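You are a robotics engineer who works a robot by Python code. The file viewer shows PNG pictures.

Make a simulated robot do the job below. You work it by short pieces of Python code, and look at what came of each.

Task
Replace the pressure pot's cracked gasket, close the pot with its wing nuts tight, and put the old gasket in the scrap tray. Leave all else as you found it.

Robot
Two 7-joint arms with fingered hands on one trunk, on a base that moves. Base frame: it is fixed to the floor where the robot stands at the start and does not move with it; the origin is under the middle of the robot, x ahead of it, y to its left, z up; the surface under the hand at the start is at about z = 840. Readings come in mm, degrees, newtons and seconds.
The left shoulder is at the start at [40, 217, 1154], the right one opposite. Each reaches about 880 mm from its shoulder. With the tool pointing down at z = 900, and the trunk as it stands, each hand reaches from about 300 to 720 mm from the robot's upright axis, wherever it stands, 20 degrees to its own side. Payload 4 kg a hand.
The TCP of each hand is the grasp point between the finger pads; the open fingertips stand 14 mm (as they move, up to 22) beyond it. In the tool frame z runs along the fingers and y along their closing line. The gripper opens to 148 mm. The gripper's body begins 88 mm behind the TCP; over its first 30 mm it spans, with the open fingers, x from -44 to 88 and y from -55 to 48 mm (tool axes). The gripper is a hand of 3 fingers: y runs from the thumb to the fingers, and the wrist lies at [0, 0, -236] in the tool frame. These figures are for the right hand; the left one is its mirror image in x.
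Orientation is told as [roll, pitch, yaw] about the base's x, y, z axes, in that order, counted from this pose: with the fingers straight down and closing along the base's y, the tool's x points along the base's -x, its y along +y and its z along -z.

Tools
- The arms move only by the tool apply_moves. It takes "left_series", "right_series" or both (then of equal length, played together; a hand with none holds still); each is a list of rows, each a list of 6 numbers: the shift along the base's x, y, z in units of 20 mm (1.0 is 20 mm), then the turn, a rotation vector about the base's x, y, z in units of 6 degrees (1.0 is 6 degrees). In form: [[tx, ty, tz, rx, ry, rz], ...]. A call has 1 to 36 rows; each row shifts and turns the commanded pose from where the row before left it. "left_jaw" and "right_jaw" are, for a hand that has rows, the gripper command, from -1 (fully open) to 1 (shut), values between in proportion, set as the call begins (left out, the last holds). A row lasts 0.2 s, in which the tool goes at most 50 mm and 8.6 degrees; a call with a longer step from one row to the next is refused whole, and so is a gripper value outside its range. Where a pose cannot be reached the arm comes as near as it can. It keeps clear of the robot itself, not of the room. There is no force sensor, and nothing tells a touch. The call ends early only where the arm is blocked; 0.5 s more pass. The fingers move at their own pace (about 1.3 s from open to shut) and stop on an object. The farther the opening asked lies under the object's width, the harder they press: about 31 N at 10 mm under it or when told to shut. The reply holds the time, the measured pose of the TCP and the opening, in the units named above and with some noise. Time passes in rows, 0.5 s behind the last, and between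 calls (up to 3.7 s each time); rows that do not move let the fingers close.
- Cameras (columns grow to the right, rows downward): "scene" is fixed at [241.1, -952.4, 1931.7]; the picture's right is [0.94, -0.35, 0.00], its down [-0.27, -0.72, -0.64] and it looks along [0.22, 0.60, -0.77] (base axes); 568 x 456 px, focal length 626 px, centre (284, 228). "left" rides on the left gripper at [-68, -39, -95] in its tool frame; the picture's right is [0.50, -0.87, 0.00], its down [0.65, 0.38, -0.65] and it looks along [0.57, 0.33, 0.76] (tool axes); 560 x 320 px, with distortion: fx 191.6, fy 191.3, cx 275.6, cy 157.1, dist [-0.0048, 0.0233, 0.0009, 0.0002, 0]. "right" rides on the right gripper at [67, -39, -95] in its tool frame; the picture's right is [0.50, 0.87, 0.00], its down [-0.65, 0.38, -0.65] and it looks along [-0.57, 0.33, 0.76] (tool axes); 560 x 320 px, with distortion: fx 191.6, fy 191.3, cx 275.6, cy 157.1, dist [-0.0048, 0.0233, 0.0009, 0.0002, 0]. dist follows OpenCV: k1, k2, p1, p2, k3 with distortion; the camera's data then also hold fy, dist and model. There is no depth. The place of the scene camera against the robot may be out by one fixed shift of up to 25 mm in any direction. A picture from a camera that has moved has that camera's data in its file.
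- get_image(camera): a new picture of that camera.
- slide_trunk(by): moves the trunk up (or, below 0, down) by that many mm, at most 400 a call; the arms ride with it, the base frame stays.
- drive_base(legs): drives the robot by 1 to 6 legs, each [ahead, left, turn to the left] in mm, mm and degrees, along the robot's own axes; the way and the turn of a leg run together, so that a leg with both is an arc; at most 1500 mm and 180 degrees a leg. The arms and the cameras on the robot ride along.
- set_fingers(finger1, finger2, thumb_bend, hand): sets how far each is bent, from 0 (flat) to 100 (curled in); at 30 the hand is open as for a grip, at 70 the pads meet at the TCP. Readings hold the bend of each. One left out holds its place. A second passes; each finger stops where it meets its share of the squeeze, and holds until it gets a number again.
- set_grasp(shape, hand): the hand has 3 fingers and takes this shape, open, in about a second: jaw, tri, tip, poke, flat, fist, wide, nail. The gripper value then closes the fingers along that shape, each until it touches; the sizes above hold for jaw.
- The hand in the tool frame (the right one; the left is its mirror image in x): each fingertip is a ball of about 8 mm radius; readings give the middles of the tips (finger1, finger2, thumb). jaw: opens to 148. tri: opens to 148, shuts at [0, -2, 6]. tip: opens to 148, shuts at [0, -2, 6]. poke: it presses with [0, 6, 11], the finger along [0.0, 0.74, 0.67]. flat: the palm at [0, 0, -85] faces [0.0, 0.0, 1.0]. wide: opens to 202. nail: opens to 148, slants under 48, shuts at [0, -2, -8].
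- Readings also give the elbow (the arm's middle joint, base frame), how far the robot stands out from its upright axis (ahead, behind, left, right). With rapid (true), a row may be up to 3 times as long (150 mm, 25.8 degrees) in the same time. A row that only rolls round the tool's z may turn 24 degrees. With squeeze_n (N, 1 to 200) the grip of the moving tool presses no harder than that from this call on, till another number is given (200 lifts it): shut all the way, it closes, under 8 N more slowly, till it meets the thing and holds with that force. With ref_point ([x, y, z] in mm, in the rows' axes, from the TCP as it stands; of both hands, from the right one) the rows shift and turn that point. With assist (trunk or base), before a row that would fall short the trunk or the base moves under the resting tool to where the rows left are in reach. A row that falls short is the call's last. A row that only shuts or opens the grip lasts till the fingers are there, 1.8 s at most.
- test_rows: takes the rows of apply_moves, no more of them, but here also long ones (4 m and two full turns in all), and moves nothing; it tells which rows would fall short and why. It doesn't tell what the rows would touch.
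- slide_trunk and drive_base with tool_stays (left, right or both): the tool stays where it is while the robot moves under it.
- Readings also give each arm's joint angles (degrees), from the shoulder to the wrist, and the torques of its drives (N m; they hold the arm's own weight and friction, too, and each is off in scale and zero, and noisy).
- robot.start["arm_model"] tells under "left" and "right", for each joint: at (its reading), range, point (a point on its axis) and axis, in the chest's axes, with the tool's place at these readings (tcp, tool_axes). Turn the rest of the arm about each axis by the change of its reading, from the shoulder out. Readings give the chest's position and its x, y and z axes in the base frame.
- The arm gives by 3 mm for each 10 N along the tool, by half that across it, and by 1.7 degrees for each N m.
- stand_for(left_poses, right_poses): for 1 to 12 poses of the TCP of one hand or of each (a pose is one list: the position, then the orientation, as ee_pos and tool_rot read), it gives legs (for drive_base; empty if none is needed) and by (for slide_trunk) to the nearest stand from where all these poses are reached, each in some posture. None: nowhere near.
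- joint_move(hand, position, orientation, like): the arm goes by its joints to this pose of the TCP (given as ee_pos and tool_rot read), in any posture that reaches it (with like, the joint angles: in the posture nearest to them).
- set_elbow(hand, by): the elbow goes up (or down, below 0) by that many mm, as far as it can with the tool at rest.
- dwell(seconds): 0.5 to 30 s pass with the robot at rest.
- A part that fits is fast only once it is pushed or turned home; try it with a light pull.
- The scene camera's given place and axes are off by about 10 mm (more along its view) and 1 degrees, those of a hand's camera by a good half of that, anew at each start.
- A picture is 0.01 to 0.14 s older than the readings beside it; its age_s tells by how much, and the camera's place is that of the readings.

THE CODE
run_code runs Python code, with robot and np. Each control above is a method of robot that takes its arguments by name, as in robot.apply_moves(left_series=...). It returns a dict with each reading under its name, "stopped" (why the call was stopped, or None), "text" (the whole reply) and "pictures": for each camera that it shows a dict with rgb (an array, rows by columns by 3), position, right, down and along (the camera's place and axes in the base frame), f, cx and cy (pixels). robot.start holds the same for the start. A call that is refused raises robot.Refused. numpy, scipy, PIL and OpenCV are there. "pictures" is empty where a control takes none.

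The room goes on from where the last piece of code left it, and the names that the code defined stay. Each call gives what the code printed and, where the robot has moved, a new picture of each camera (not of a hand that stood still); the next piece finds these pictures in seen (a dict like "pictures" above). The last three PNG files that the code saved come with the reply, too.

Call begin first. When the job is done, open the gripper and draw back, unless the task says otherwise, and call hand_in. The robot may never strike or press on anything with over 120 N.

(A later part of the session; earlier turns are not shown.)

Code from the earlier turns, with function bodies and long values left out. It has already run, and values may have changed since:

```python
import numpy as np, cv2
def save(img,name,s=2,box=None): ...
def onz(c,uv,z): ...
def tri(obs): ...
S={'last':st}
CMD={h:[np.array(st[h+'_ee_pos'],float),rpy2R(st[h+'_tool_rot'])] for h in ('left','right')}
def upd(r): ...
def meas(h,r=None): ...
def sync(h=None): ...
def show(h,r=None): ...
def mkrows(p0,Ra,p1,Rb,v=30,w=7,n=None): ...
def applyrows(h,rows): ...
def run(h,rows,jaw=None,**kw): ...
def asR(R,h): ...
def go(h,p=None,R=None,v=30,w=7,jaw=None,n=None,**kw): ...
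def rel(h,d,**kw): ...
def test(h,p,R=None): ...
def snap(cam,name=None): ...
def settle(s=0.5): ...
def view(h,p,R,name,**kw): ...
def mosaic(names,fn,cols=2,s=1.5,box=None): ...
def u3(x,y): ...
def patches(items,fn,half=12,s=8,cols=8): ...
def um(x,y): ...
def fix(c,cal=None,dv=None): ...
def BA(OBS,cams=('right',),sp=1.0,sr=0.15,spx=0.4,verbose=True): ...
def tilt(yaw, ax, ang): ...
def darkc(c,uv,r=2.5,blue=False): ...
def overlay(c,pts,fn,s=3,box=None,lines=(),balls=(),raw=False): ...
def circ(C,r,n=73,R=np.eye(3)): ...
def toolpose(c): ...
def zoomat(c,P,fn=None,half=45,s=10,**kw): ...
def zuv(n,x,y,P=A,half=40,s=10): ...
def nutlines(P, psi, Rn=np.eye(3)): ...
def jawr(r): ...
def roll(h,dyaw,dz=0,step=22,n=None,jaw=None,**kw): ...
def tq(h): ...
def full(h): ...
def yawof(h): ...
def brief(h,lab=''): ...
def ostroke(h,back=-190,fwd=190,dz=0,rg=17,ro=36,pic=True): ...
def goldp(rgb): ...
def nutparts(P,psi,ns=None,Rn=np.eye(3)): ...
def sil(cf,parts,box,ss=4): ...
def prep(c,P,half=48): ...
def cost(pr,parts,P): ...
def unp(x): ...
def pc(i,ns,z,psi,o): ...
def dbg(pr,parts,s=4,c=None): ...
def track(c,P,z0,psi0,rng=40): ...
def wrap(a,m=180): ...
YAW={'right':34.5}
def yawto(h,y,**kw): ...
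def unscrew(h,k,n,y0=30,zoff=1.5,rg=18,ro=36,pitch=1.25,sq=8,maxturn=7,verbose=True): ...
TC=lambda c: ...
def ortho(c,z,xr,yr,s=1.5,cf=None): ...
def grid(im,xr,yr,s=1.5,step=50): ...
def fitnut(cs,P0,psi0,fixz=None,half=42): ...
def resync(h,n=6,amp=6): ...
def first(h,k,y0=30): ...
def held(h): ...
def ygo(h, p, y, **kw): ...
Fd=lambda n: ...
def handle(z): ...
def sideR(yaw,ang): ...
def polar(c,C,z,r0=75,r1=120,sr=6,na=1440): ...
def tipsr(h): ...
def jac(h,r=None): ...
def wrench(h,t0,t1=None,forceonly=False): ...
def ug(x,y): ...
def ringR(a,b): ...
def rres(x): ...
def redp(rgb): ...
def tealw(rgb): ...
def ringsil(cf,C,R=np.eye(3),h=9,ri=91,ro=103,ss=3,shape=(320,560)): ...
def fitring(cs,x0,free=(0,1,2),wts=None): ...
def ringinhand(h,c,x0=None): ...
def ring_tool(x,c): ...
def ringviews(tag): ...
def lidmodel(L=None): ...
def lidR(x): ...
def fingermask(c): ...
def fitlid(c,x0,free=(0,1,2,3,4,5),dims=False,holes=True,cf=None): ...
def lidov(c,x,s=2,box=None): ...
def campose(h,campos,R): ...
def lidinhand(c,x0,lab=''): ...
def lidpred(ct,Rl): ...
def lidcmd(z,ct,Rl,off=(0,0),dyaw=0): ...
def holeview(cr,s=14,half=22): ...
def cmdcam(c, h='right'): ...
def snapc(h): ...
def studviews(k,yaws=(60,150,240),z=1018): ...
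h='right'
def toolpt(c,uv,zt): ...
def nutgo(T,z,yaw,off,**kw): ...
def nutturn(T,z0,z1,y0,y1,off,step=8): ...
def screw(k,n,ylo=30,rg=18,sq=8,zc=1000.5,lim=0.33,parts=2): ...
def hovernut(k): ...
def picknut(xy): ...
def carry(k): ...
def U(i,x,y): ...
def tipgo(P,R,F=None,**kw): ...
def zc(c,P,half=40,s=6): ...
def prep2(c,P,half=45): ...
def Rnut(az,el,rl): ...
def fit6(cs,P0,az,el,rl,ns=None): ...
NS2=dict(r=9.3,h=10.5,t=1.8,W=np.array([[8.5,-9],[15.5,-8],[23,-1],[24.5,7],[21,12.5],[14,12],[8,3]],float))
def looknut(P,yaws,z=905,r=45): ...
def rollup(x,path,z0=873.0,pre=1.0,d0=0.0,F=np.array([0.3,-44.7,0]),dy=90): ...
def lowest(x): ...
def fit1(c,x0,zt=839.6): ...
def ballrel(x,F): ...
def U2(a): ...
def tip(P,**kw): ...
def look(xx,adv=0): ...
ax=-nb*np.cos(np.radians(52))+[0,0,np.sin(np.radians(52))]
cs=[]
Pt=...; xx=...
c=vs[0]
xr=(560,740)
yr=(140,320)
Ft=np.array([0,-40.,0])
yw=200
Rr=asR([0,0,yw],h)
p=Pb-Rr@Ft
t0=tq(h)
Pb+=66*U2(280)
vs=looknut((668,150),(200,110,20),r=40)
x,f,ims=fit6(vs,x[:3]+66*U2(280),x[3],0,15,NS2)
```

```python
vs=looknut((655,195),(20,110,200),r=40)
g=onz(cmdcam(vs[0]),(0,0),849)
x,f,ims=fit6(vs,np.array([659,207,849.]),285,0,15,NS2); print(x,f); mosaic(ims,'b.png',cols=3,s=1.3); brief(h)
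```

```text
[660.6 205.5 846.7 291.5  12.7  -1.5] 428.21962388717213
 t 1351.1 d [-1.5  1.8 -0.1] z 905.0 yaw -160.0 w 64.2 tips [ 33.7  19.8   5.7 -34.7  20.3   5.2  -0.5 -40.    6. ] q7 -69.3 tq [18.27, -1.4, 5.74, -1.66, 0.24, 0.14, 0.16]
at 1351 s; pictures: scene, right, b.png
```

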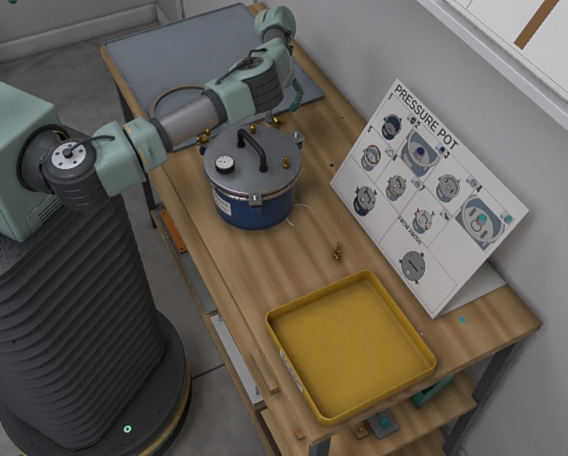

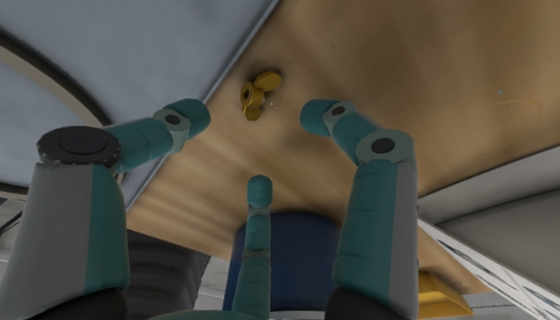

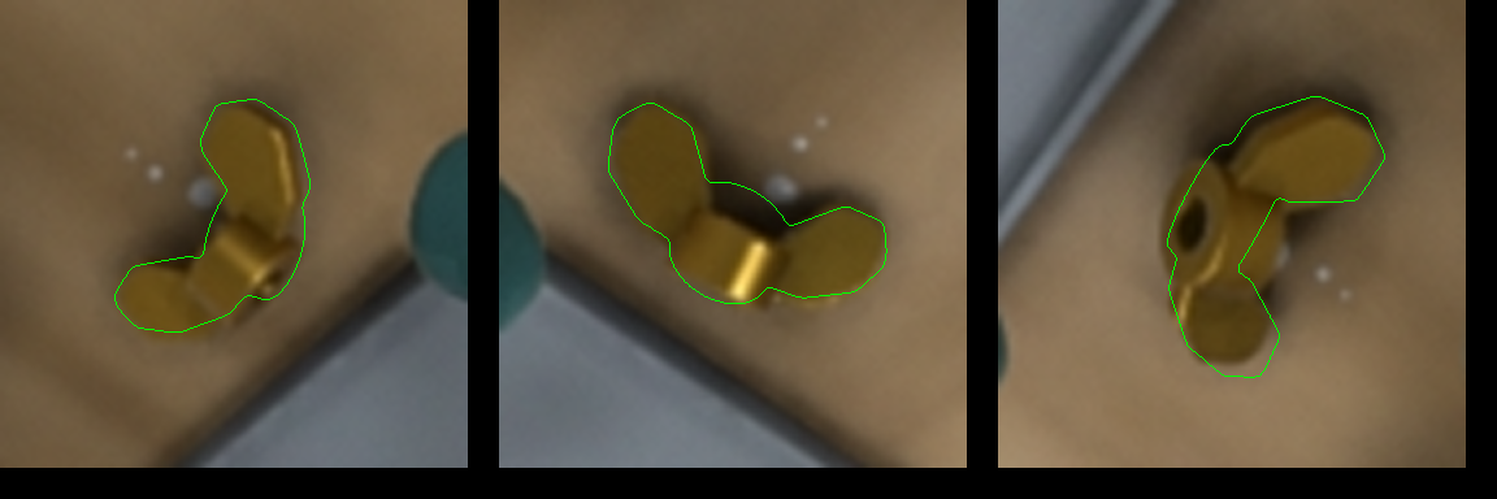

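```python
x,f,ims=fit6(vs,np.array([660,205,847.5]),291,-27,0,NS2); print(x,f); mosaic(ims,'b.png',cols=3,s=1.3)
az=x[3]; Pc=x[:3]+4.3*U2(az); Cc=Pc+18.4*U2(az); yw=az+90-360
ygo(h,[Cc[0],Cc[1],885],yw,jaw=jawr(46),w=8.4); settle(); t0=tq(h)
go(h,[Cc[0],Cc[1],858],v=6,squeeze_n=3)
for z in (855.5,854.3):
    go(h,[Cc[0],Cc[1],z],n=1); F=wrench(h,t0,forceonly=True); brief(h,str(F))
    if F[2]>2.5: break
c1=snapc(h); print(S['last']['right_bend'])
r=upd(robot.set_fingers(finger1=57,finger2=57,hand='right')); brief(h); print(r['right_bend']); c2=snapc(h)
mosaic([c1['rgb'],c2['rgb']],'a.png',cols=2,s=4,box=(190,70,370,220))
```

```text
[661.  205.1 848.2 290.3 -34.5  -0.3] 249.96474486904538
[-0.4 -0.3  1.3] t 1359.4 d [-1.6  1.4  0.3] z 855.5 yaw 20.3 w 75.7 tips [ 39.7  23.4   5.3 -38.1  23.1   5.3   0.3 -45.4   6.1] q7 106.6 tq [17.88, 0.5, 5.74, -0.68, 0.19, 0.07, 0.17]
[-0.2  0.   2.7] t 1359.8 d [-1.5  1.2  1.3] z 854.3 yaw 20.3 w 75.8 tips [ 39.7  23.4   5.3 -38.1  23.1   5.3   0.3 -45.4   6.1] q7 106.6 tq [16.89, 0.5, 5.32, -0.76, 0.22, 0.16, 0.09]
[50.0, 50.0, 49.0]
 t 1360.7 d [-1.6  1.2  1.2] z 854.3 yaw 20.3 w 63.6 tips [ 38.8  22.1   5.8 -37.7  21.6   6.    0.3 -45.4   6.1] q7 106.6 tq [17.0, 0.38, 4.69, -0.91, 0.12, 0.31, 0.1]
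[50.0, 50.0, 49.0]
at 1361 s; pictures: scene, right, b.png, a.png
```

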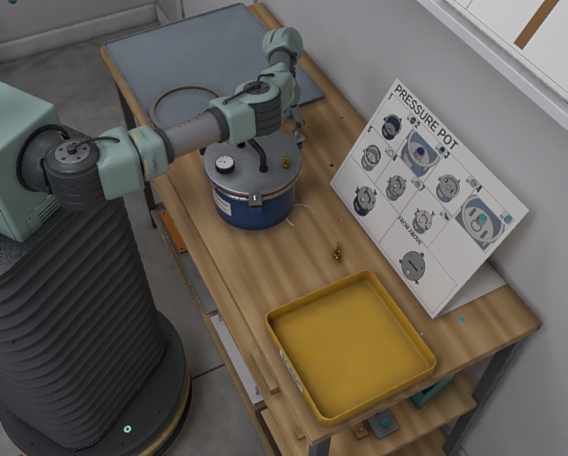

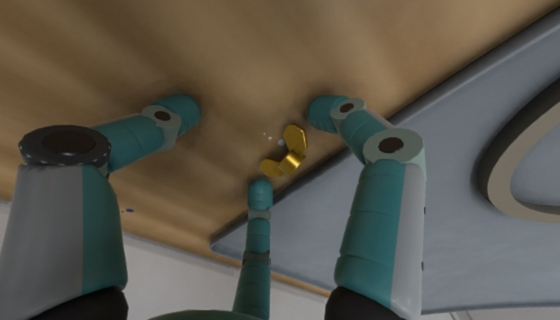

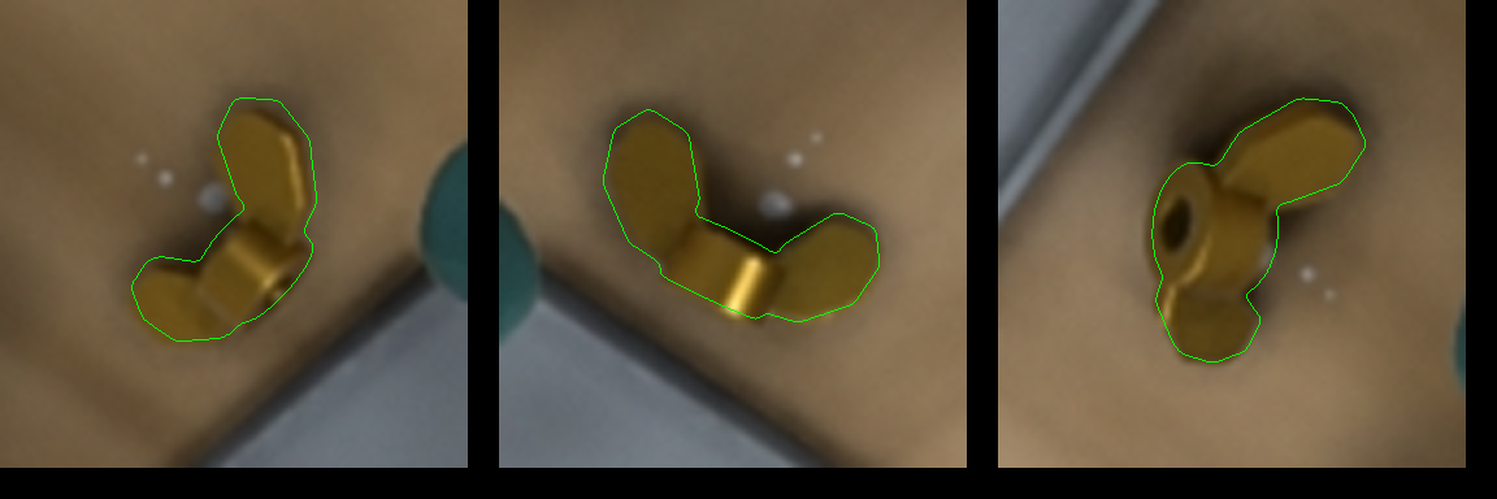

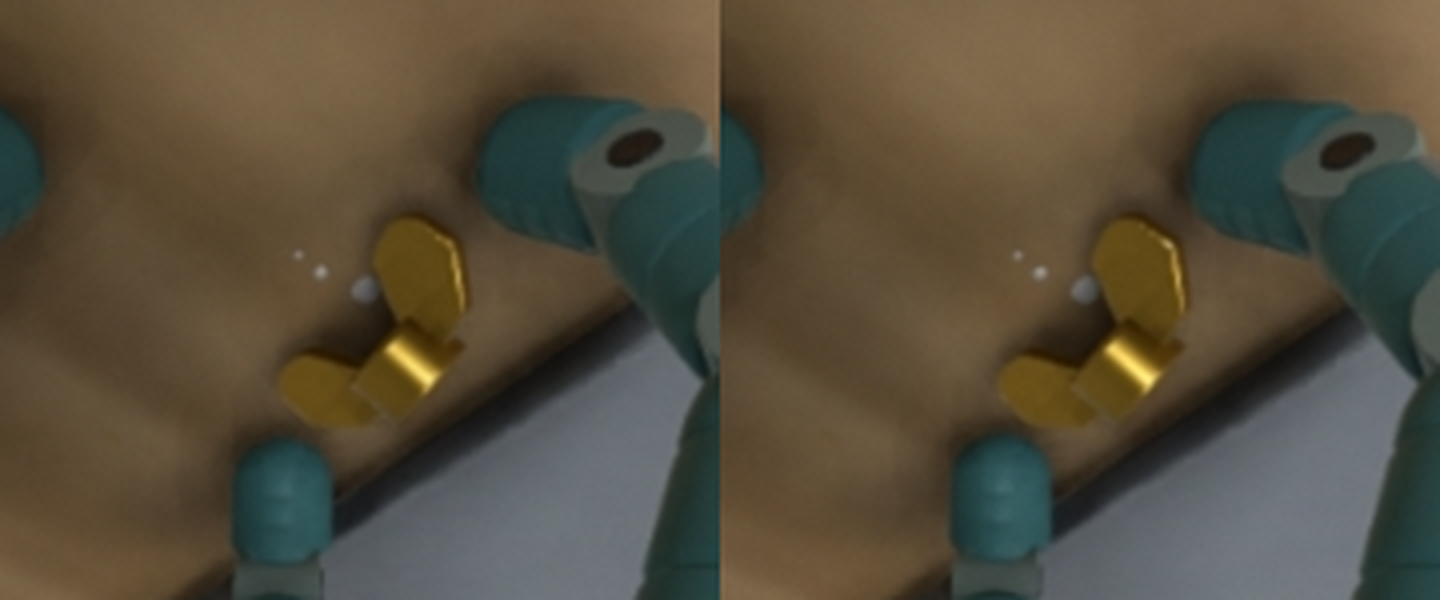

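```python
go(h,[Cc[0],Cc[1],855.6],n=1)
r=upd(robot.set_fingers(finger1=52,finger2=52,hand='right')); brief(h); print(r['right_bend']); c1=snapc(h)
xx,f,im=fit1(c1,np.r_[x[:4],-27,0]); print(xx,f); Rn=Rnut(*xx[3:6]); p,R=CMD[h]
for s in (1,-1): print('wing tip in tool',(xx[:3]+Rn@[s*24,0,4]-p)@R)
mosaic([im],'b.png',cols=1,s=1.5)
mosaic([c1['rgb']],'a.png',cols=1,s=5,box=(190,70,370,220))
```

```text
t 1362.6 d [-1.2 -0.6 -0.1] z 855.6 yaw 20.3 w 59.1 tips [ 37.1  19.3   6.3 -35.4  20.6   6.1   0.3 -45.4   6.1] q7 106.6 tq [17.9, -0.08, 5.47, -0.64, 0.28, 0.19, 0.09]
[52.0, 52.0, 49.0]
[660.7 206.1 847.7 289.6 -21.8  -2.3] 75.20446782513562
wing tip in tool [-24.   20.1  10.3]
wing tip in tool [24.  20.   8.5]
at 1363 s; pictures: scene, right, b.png, a.png
```

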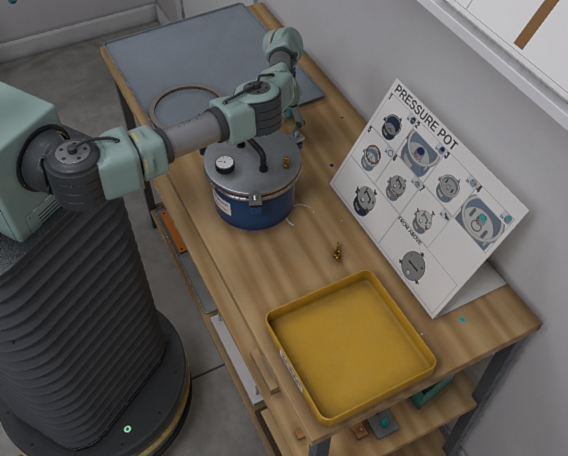

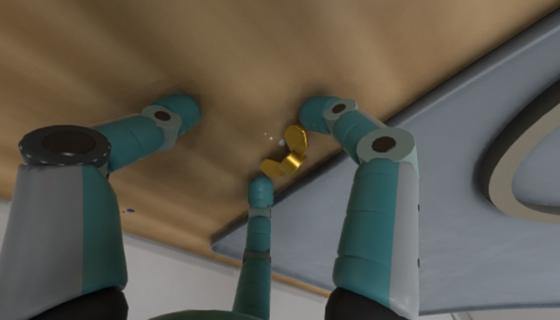

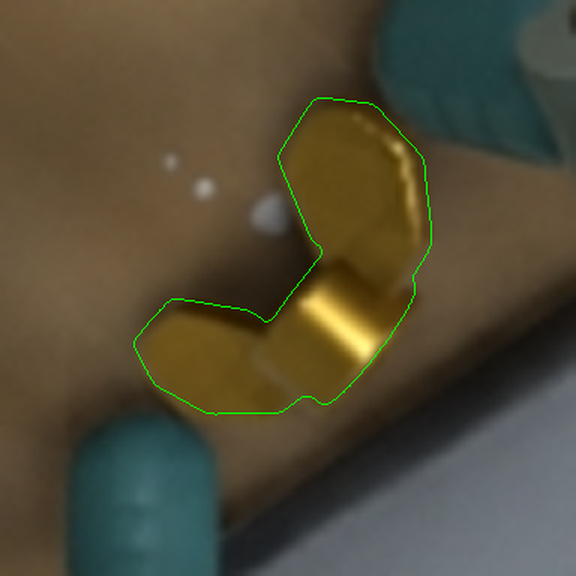

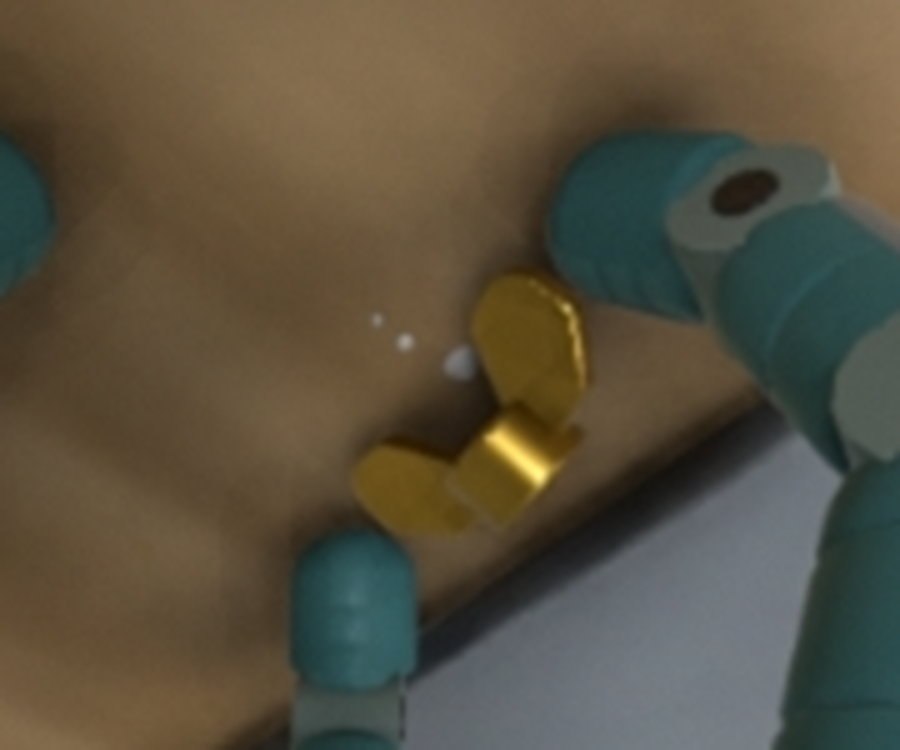

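```python
go(h,[Cc[0],Cc[1],855.1],n=1)
r=upd(robot.set_fingers(finger1=57,finger2=57,hand='right')); brief(h); print(r['right_bend']); cs=[snapc(h)]
for z in (860,866,872,872):
    go(h,[Cc[0],Cc[1],z],v=3); brief(h); cs.append(snapc(h))
mosaic([c['rgb'] for c in cs],'a.png',cols=3,s=4,box=(230,85,360,210))
```

```text
t 1364.7 d [-1.4 -0.3  0.5] z 855.1 yaw 20.3 w 57.4 tips [ 32.6  18.5   7.  -34.2  21.1   5.4   0.3 -45.4   6.1] q7 106.5 tq [17.87, -0.16, 5.3, -0.86, 0.17, 0.22, 0.12]
[54.0, 53.0, 49.0]
 t 1365.5 d [-1.6  0.2 -0.4] z 860.0 yaw 20.3 w 55.2 tips [ 30.6  17.2   6.2 -32.7  19.    5.7   0.3 -45.4   6.1] q7 106.6 tq [18.87, -0.01, 5.55, -0.69, 0.24, 0.26, 0.08]
 t 1366.5 d [-1.3  1.5 -0.3] z 866.0 yaw 20.3 w 54.2 tips [ 29.5  17.1   6.3 -32.7  19.    5.7   0.3 -45.4   6.1] q7 106.5 tq [18.85, 0.23, 5.42, -0.96, 0.3, 0.28, 0.08]
 t 1367.2 d [-1.1  1.2 -0.6] z 872.0 yaw 20.3 w 54.2 tips [ 29.5  17.1   6.3 -32.7  19.    5.7   0.3 -45.4   6.1] q7 106.3 tq [18.9, -0.76, 5.57, -0.78, 0.26, 0.29, 0.08]
 t 1367.5 d [-1.   1.3 -0.6] z 872.0 yaw 20.3 w 54.2 tips [ 29.5  17.1   6.3 -32.7  19.    5.7   0.3 -45.4   6.1] q7 106.3 tq [18.65, -0.75, 5.72, -0.84, 0.22, 0.18, 0.13]
at 1368 s; pictures: scene, right, a.png
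```

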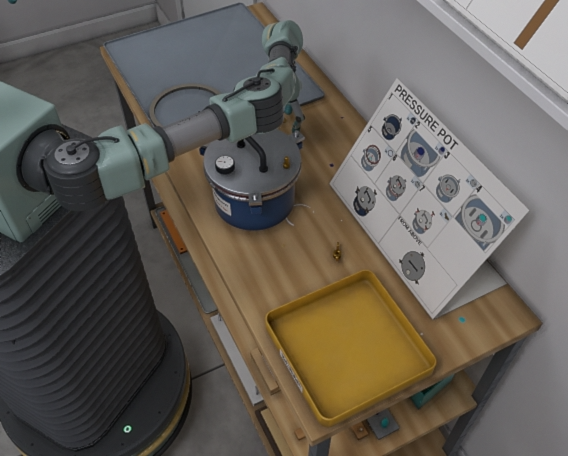

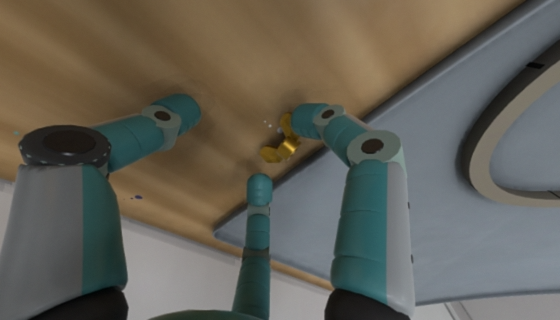

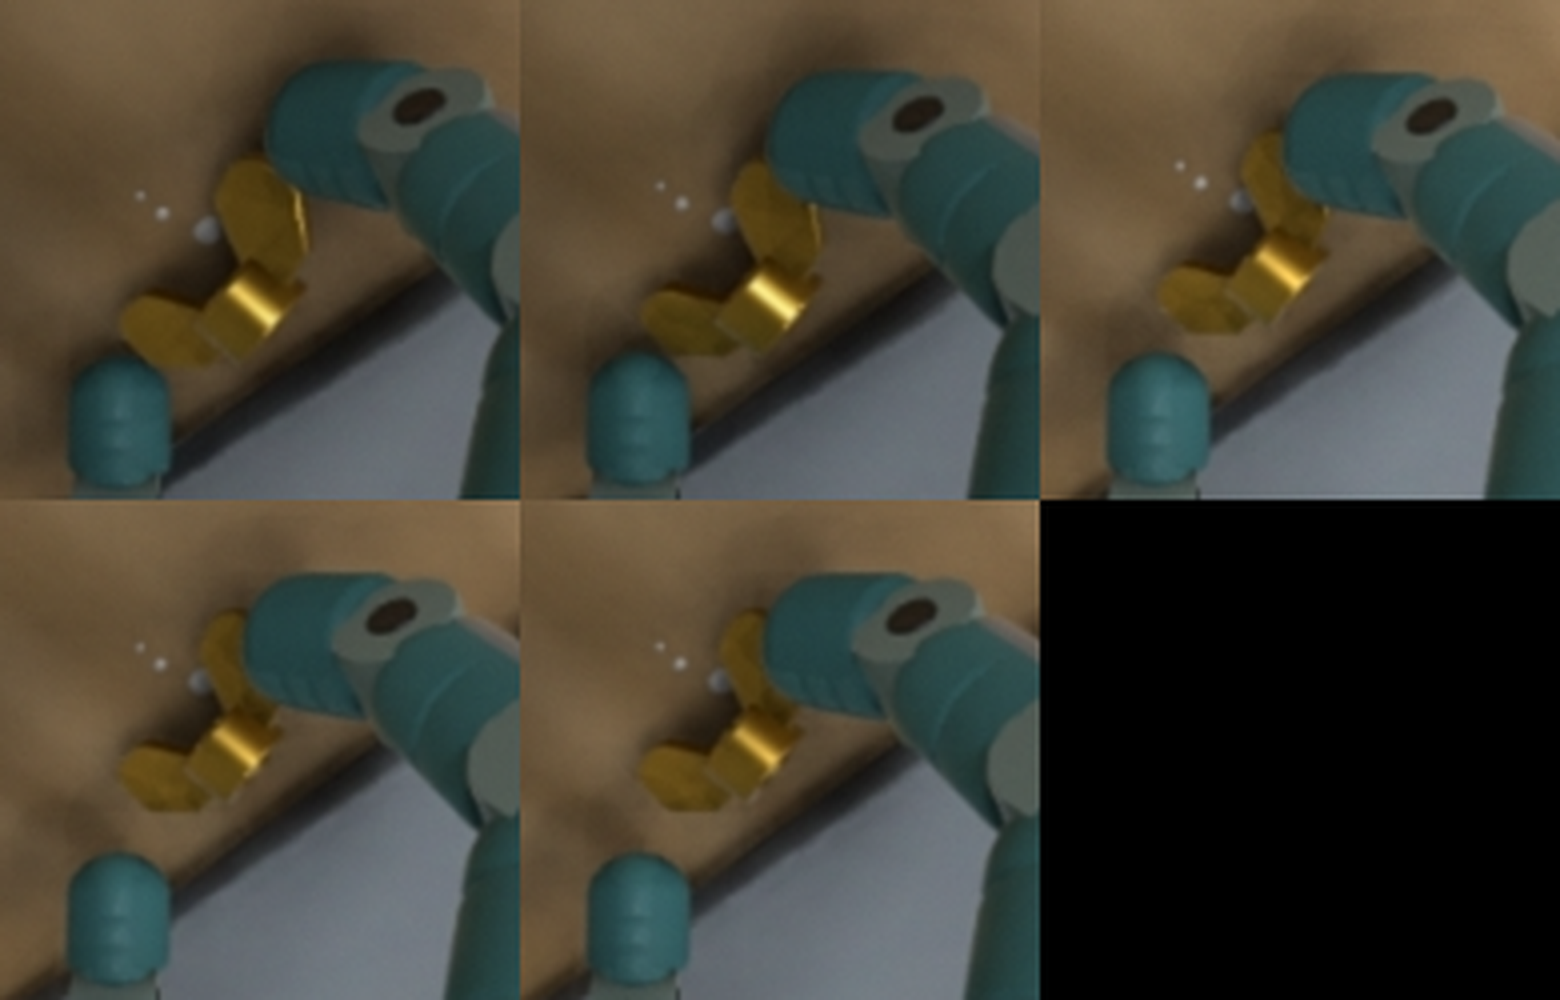

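```python
go(h,n=1,squeeze_n=6)
r=upd(robot.set_fingers(finger1=51,finger2=51,hand='right')); settle(); brief(h)
go(h,[Cc[0],Cc[1],855.3],v=5); c0=snapc(h)
xx,f,im=fit1(c0,np.r_[xx[:4],-27,0]); print(xx,f); Rn=Rnut(*xx[3:6]); p,R=CMD[h]
for s in (1,-1): print('wing tip in tool',(xx[:3]+Rn@[s*24,0,4]-p)@R)
r=upd(robot.set_fingers(finger1=58,finger2=58,hand='right')); brief(h); print(r['right_bend'])
for i in range(2): settle(1); brief(h)
c1=snapc(h)
mosaic([c0['rgb'],c1['rgb']],'a.png',cols=2,s=6,box=(230,85,360,210))
```

```text
t 1369.2 d [-1.   1.3 -0.6] z 872.0 yaw 20.3 w 61.9 tips [ 36.1  21.3   6.1 -36.8  21.    5.8   0.3 -45.4   6.1] q7 106.3 tq [18.43, -0.21, 5.67, -0.73, 0.24, 0.19, 0.12]
[662.9 206.5 846.5 292.1 -37.5  -0.5] 54.529244127404326
wing tip in tool [-26.4  21.1  11.4]
wing tip in tool [21.5 19.3 11.1]
 t 1371.3 d [-0.   2.3  0.1] z 855.3 yaw 20.3 w 59.9 tips [ 34.4  20.2   6.2 -33.9  19.1   7.3   0.3 -45.4   6.1] q7 106.7 tq [17.19, 0.49, 5.1, -0.4, 0.2, 0.27, 0.16]
[53.0, 53.0, 49.0]
 t 1372.3 d [-0.   2.3  0.1] z 855.3 yaw 20.3 w 59.9 tips [ 34.4  20.2   6.2 -32.7  18.4   7.5   0.3 -45.4   6.1] q7 106.8 tq [16.82, 0.37, 4.78, -0.58, 0.26, 0.39, 0.12]
 t 1373.3 d [0.1 2.3 0.1] z 855.3 yaw 20.3 w 59.9 tips [ 34.4  20.2   6.2 -33.5  19.9   6.5   0.3 -45.4   6.1] q7 106.8 tq [16.85, 0.2, 4.73, -0.65, 0.26, 0.41, 0.11]
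at 1373 s; pictures: scene, right, a.png
```

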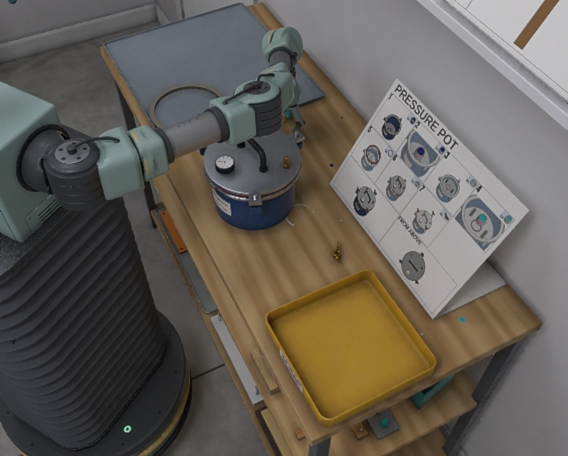

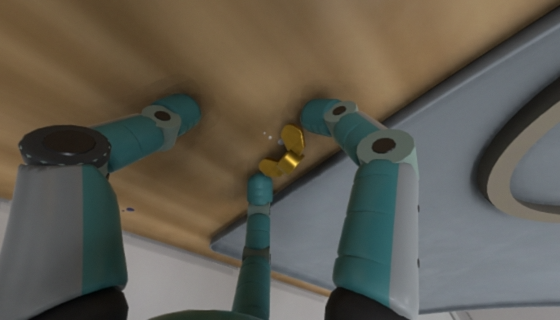

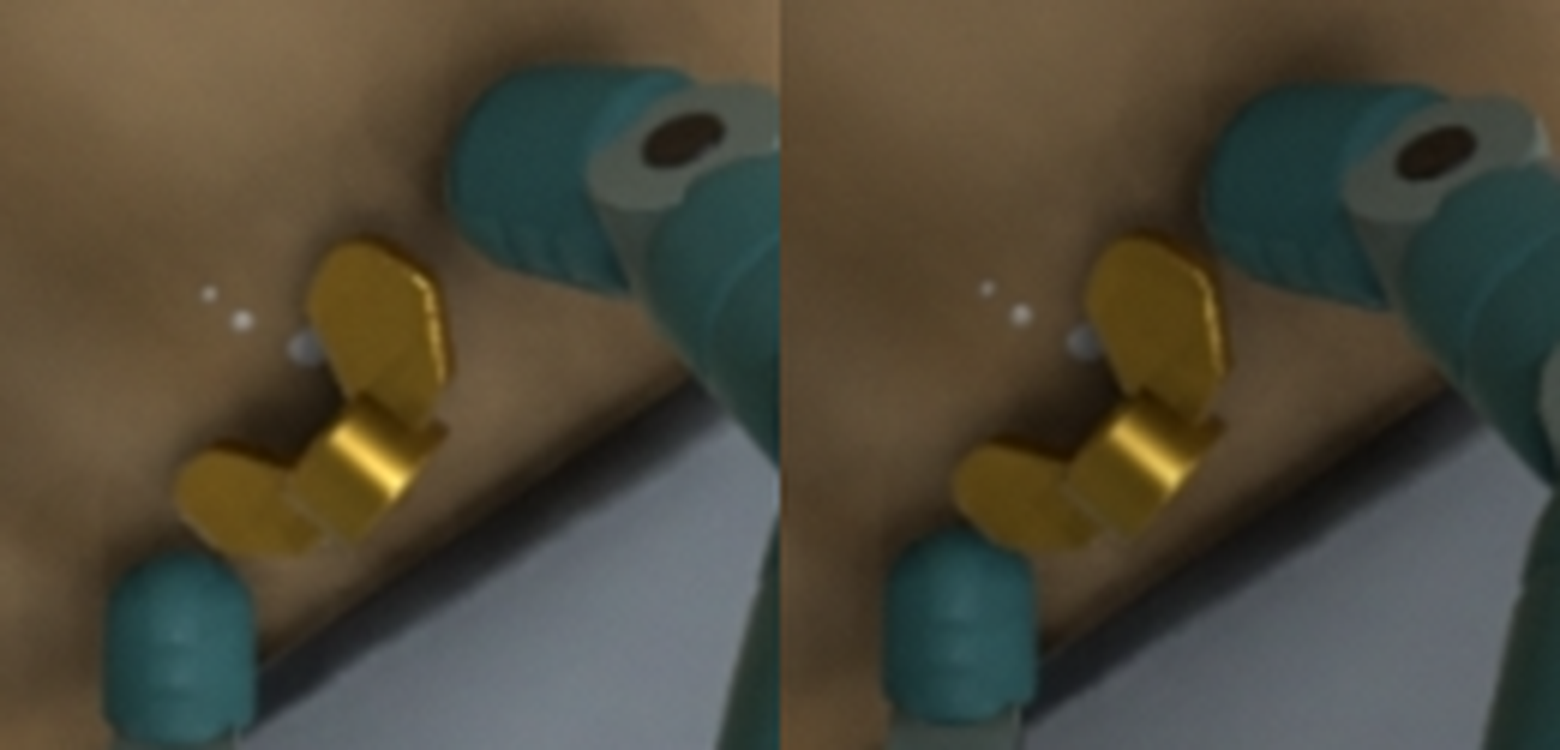

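```python
go(h,[Cc[0]+1.2,Cc[1]+0.5,856.4],n=1)
r=upd(robot.set_fingers(finger1=58,finger2=58,hand='right')); brief(h); print(r['right_bend']); c0=snapc(h)
for i in range(1): settle(1); brief(h)
c1=snapc(h)
mosaic([c0['rgb'],c1['rgb']],'a.png',cols=2,s=6,box=(230,85,360,210))
```

```text
t 1375.3 d [-0.7  1.2 -1. ] z 856.4 yaw 20.3 w 56.0 tips [ 31.6  18.3   6.1 -28.5  15.4   5.2   0.3 -45.4   6.1] q7 106.2 tq [18.51, -0.56, 5.42, -1.0, 0.17, 0.17, 0.11]
[55.0, 57.0, 49.0]
 t 1376.3 d [-0.8  1.3 -0.8] z 856.4 yaw 20.3 w 55.6 tips [ 31.5  18.3   7.1 -29.2  13.3   4.9   0.3 -45.4   6.1] q7 106.1 tq [17.98, -0.07, 5.3, -0.82, 0.12, 0.07, 0.12]
at 1376 s; pictures: scene, right, a.png
```

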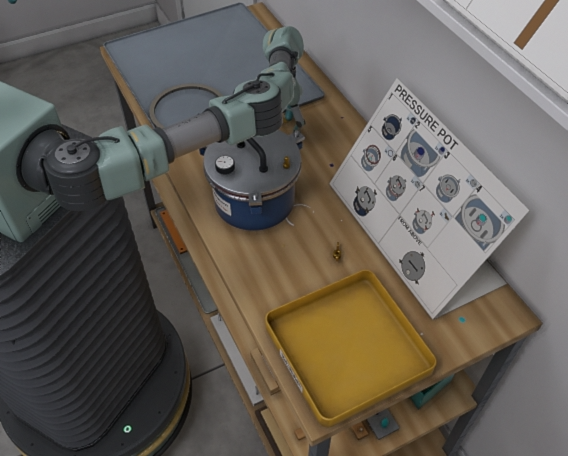

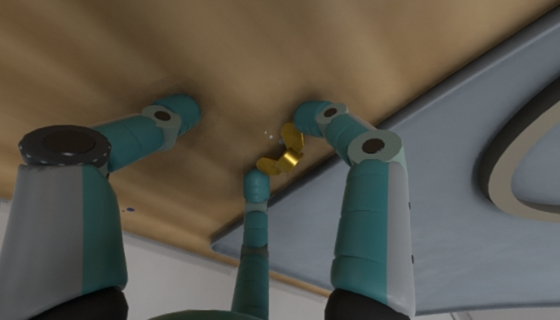

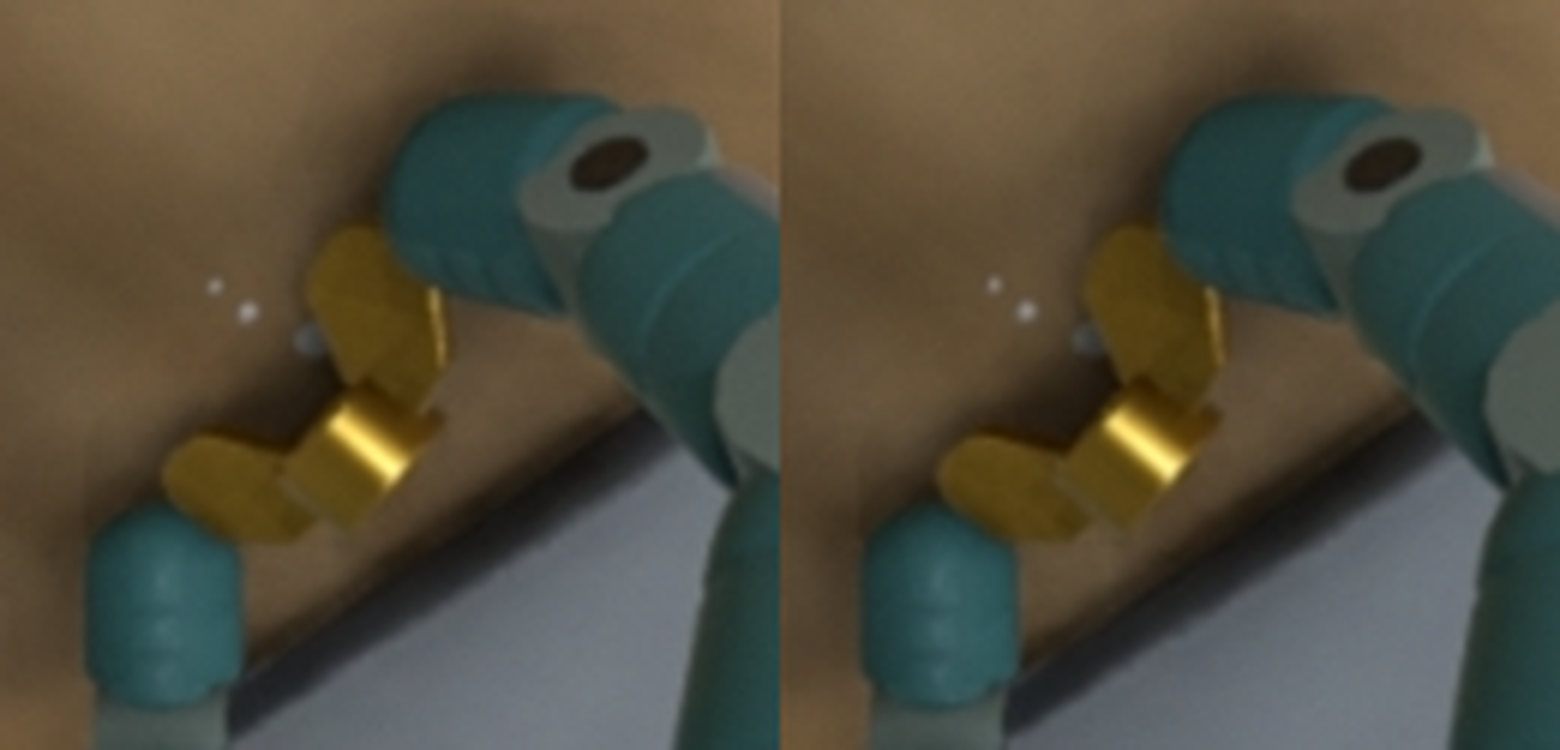

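```python
cs=[]; xy=CMD[h][0][:2].copy()
for z in (861,866,871,875):
    go(h,[*xy,z],v=3); brief(h); cs.append(snapc(h))
mosaic([c['rgb'] for c in cs],'a.png',cols=2,s=5,box=(230,85,360,210))
```

```text
t 1377.1 d [-0.4  2.  -0.9] z 861.0 yaw 20.3 w 55.5 tips [ 31.1  17.1   7.  -29.2  13.3   4.9   0.3 -45.4   6.1] q7 106.1 tq [19.01, -0.68, 5.51, -0.97, 0.3, 0.27, 0.08]
 t 1378.3 d [ 0.3  1.7 -0.8] z 866.0 yaw 20.3 w 55.5 tips [ 31.1  17.1   7.  -29.2  13.3   4.9   0.3 -45.4   6.1] q7 106.0 tq [18.27, 0.21, 5.75, -0.98, 0.25, 0.1, 0.07]
 t 1379.3 d [ 0.2  1.4 -0.5] z 871.0 yaw 20.3 w 55.5 tips [ 31.1  17.1   7.  -29.2  13.3   4.9   0.3 -45.4   6.1] q7 105.8 tq [19.15, -0.72, 5.64, -1.02, 0.31, 0.27, 0.09]
 t 1380.0 d [-0.2  1.1 -1.1] z 875.0 yaw 20.3 w 55.5 tips [ 31.1  17.1   7.  -29.2  13.3   4.9   0.3 -45.4   6.1] q7 105.8 tq [18.93, 0.13, 5.62, -0.5, 0.25, 0.26, 0.12]
at 1380 s; pictures: scene, right, a.png
```

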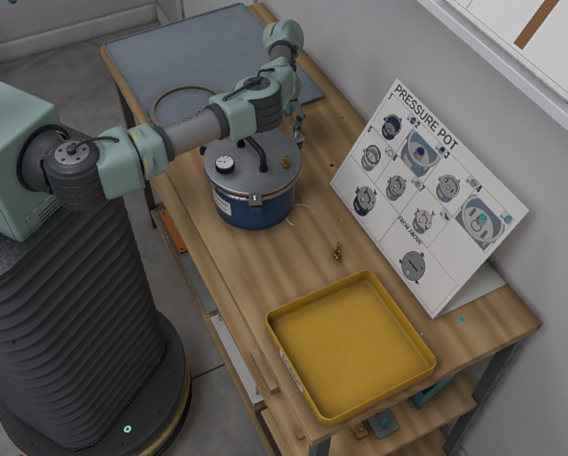

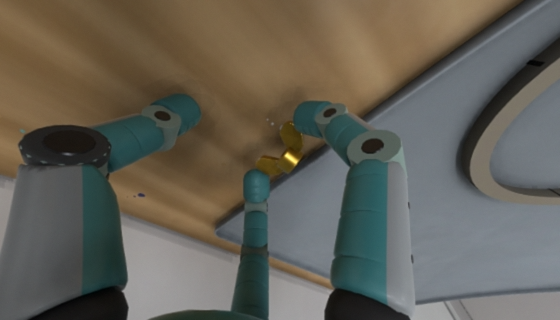

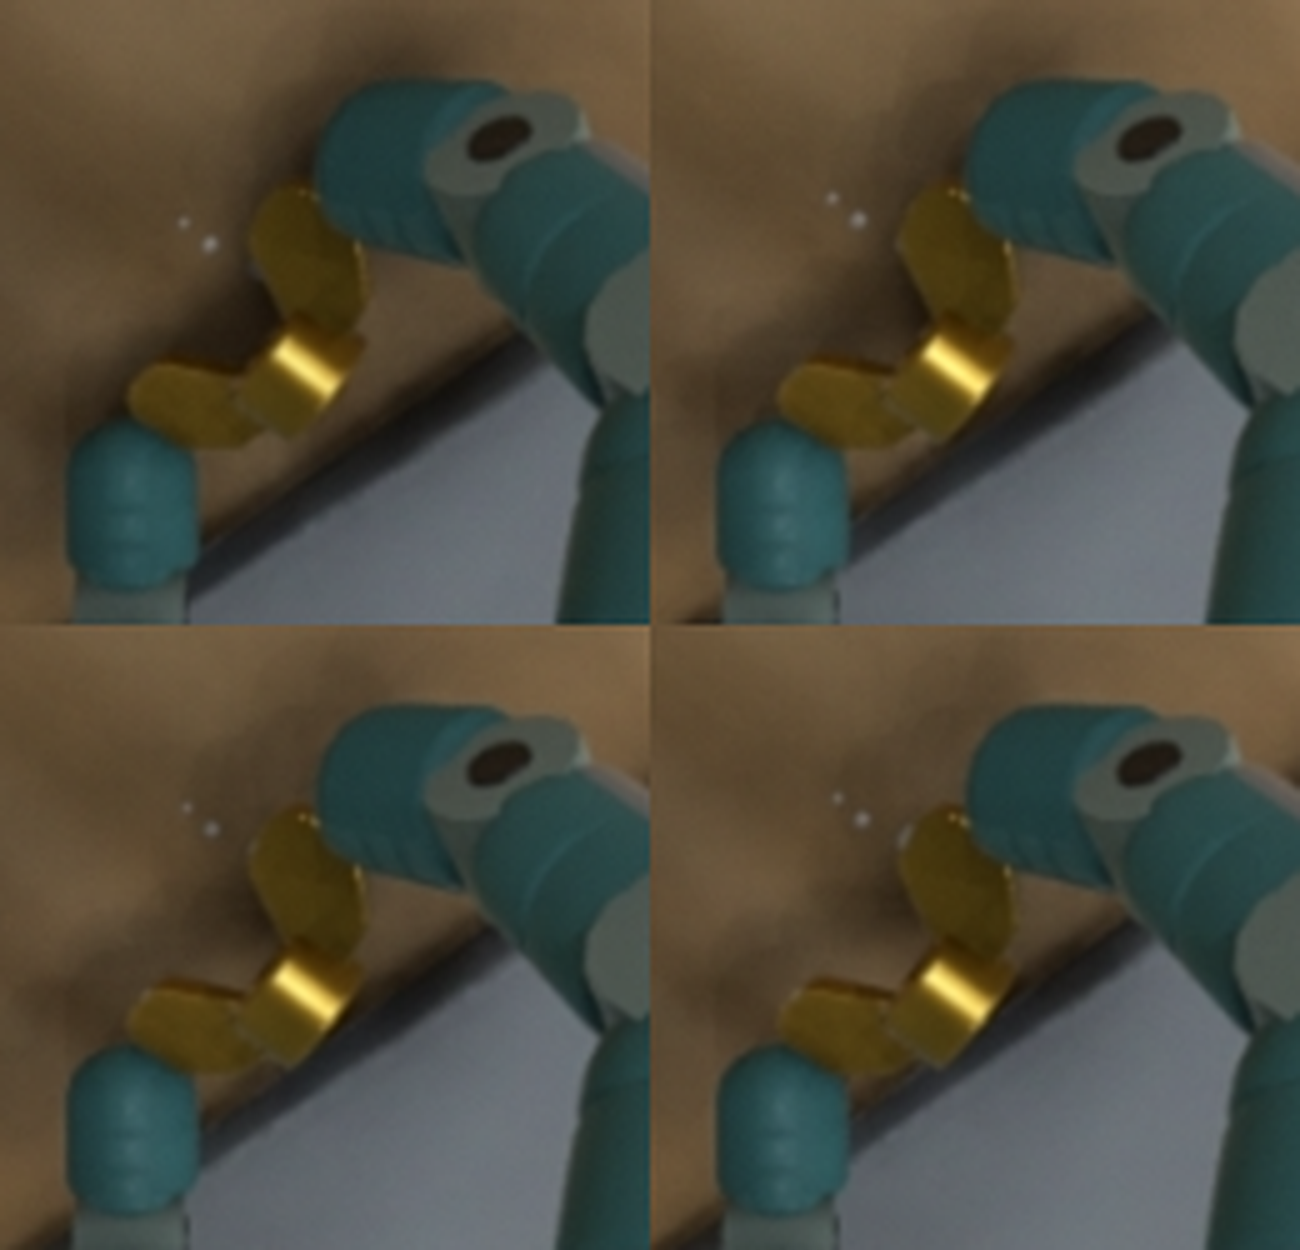

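```python
cs=[]
go(h,[*xy,869],v=3); 
for sq in (2.0,1.0):
    go(h,n=2,squeeze_n=sq); settle(1.5); brief(h); cs.append(snapc(h))
mosaic([c['rgb'] for c in cs],'a.png',cols=2,s=5,box=(230,85,360,210))
```

```text
t 1382.8 d [-1.7  1.6  0.9] z 869.0 yaw 20.3 w 53.9 tips [ 29.   17.3   7.4 -28.1  14.4   5.4   0.3 -45.4   6.1] q7 106.0 tq [18.5, -0.18, 5.55, -0.75, 0.23, 0.18, 0.12]
 t 1384.7 d [-1.7  1.6  0.9] z 869.0 yaw 20.3 w 53.9 tips [ 29.   17.3   7.4 -28.1  14.4   5.4   0.3 -45.4   6.1] q7 106.0 tq [18.42, -0.21, 5.59, -0.82, 0.22, 0.19, 0.13]
at 1385 s; pictures: scene, right, a.png
```

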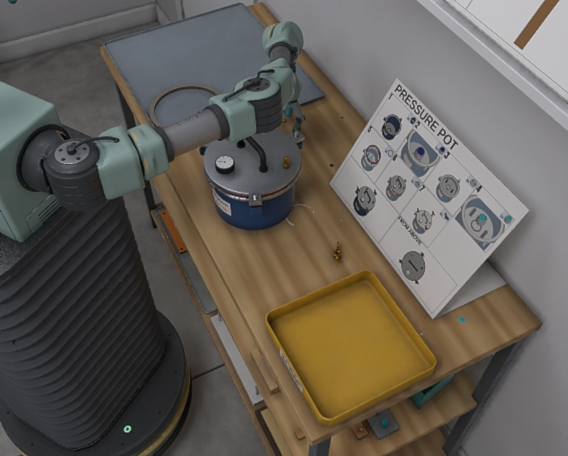

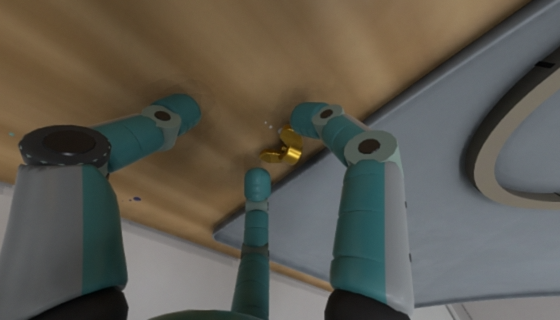

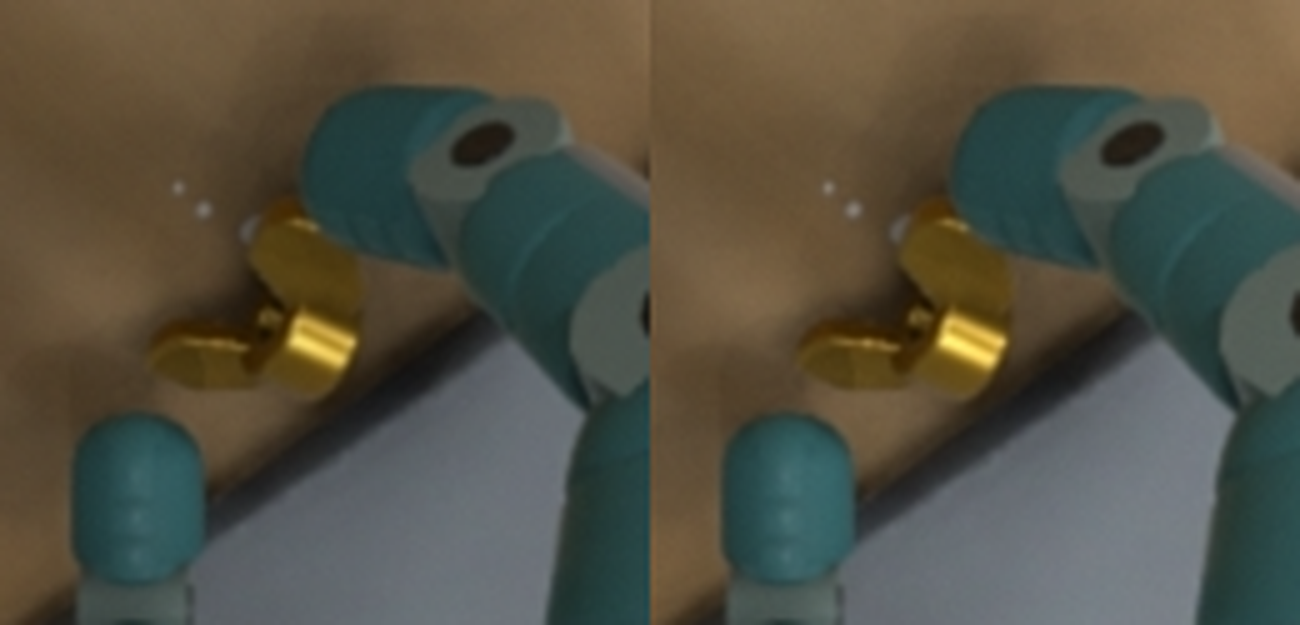

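```python
go(h,[*xy,905],v=10); go(h,jaw=jawr(40),n=1,squeeze_n=6)
vs=looknut((655,195),(20,110,200),r=40)
best=min((fit6(vs,np.array([662,205,849.]),290,0,rl,NS2) for rl in (-18,18)),key=lambda t:t[1]); x,f,ims=best; print(x,f); mosaic(ims,'b.png',cols=3,s=1.3); brief(h)
```

```text
[664.  207.  849.2 291.6   0.5 -18.8] 203.04049484645483
 t 1394.8 d [-1.3  2.1  0.2] z 905.0 yaw -160.0 w 64.5 tips [ 34.1  20.4   5.9 -34.5  19.8   5.1  -0.3 -40.2   5.8] q7 -69.4 tq [18.21, -0.77, 5.66, -1.53, 0.23, 0.09, 0.13]
at 1395 s; pictures: scene, right, b.png
```

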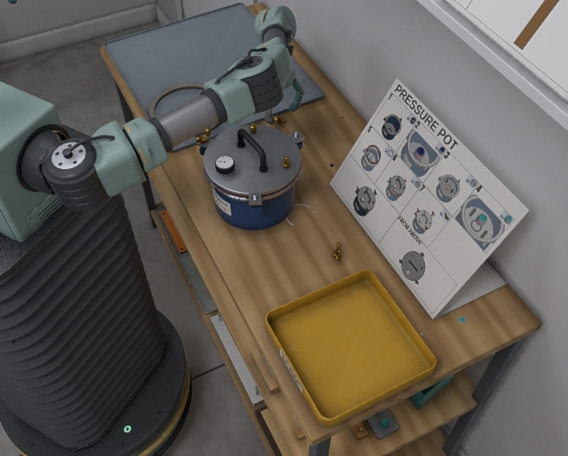

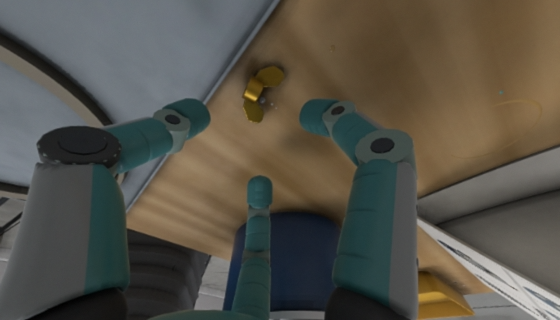

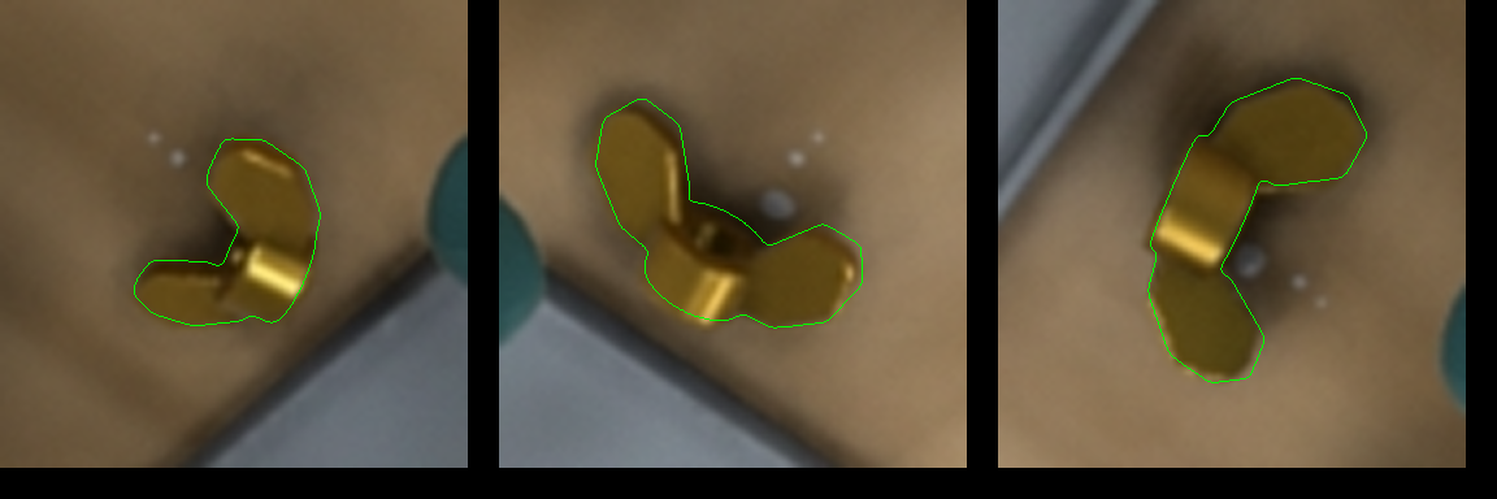

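```python
def levelnut(x,zend=866.0):
    az=x[3]; ud=U2(az+90)*np.sign(x[5]); B=x[:3]-2*U2(az); B[2]=0
    Ft=np.array([-0.2,-40.2,0]); yw=YAW[h]; Rr=asR([0,0,yw],h)
    tipgo(B+14.5*ud+[0,0,878],Rr,Ft,v=8); tipgo(B+14.5*ud+[0,0,872],Rr,Ft,v=3); tipgo(B+20.5*ud+[0,0,zend],Rr,Ft,v=1.5); settle(); brief(h)
    rel(h,[0,0,6],v=2); go(h,[*CMD[h][0][:2],905],v=10)
levelnut(x)
vs=looknut((655,195),(200,110,20),r=40)
x,f,ims=fit6(vs,x[:3]-3*U2(x[3]+90),x[3],0,0,NS2); print(x,f); mosaic(ims,'b.png',cols=3,s=1.3); brief(h)
```

```text
t 1399.2 d [-1.5  0.8 -0.1] z 866.0 yaw -160.0 w 64.5 tips [ 34.1  20.4   5.9 -34.5  19.8   5.1  -0.3 -40.2   5.8] q7 -66.8 tq [17.99, -0.74, 5.94, -1.59, 0.24, 0.15, 0.11]
[658.7 205.9 849.2 289.6   1.7  18.5] 209.99897860449596
 t 1409.8 d [-0.6  1.1 -1.7] z 905.0 yaw 20.0 w 64.5 tips [ 34.1  20.4   5.9 -34.5  19.8   5.1  -0.3 -40.2   5.8] q7 108.0 tq [18.5, -0.43, 5.82, -0.93, 0.24, 0.17, 0.1]
at 1410 s; pictures: scene, right, b.png
```

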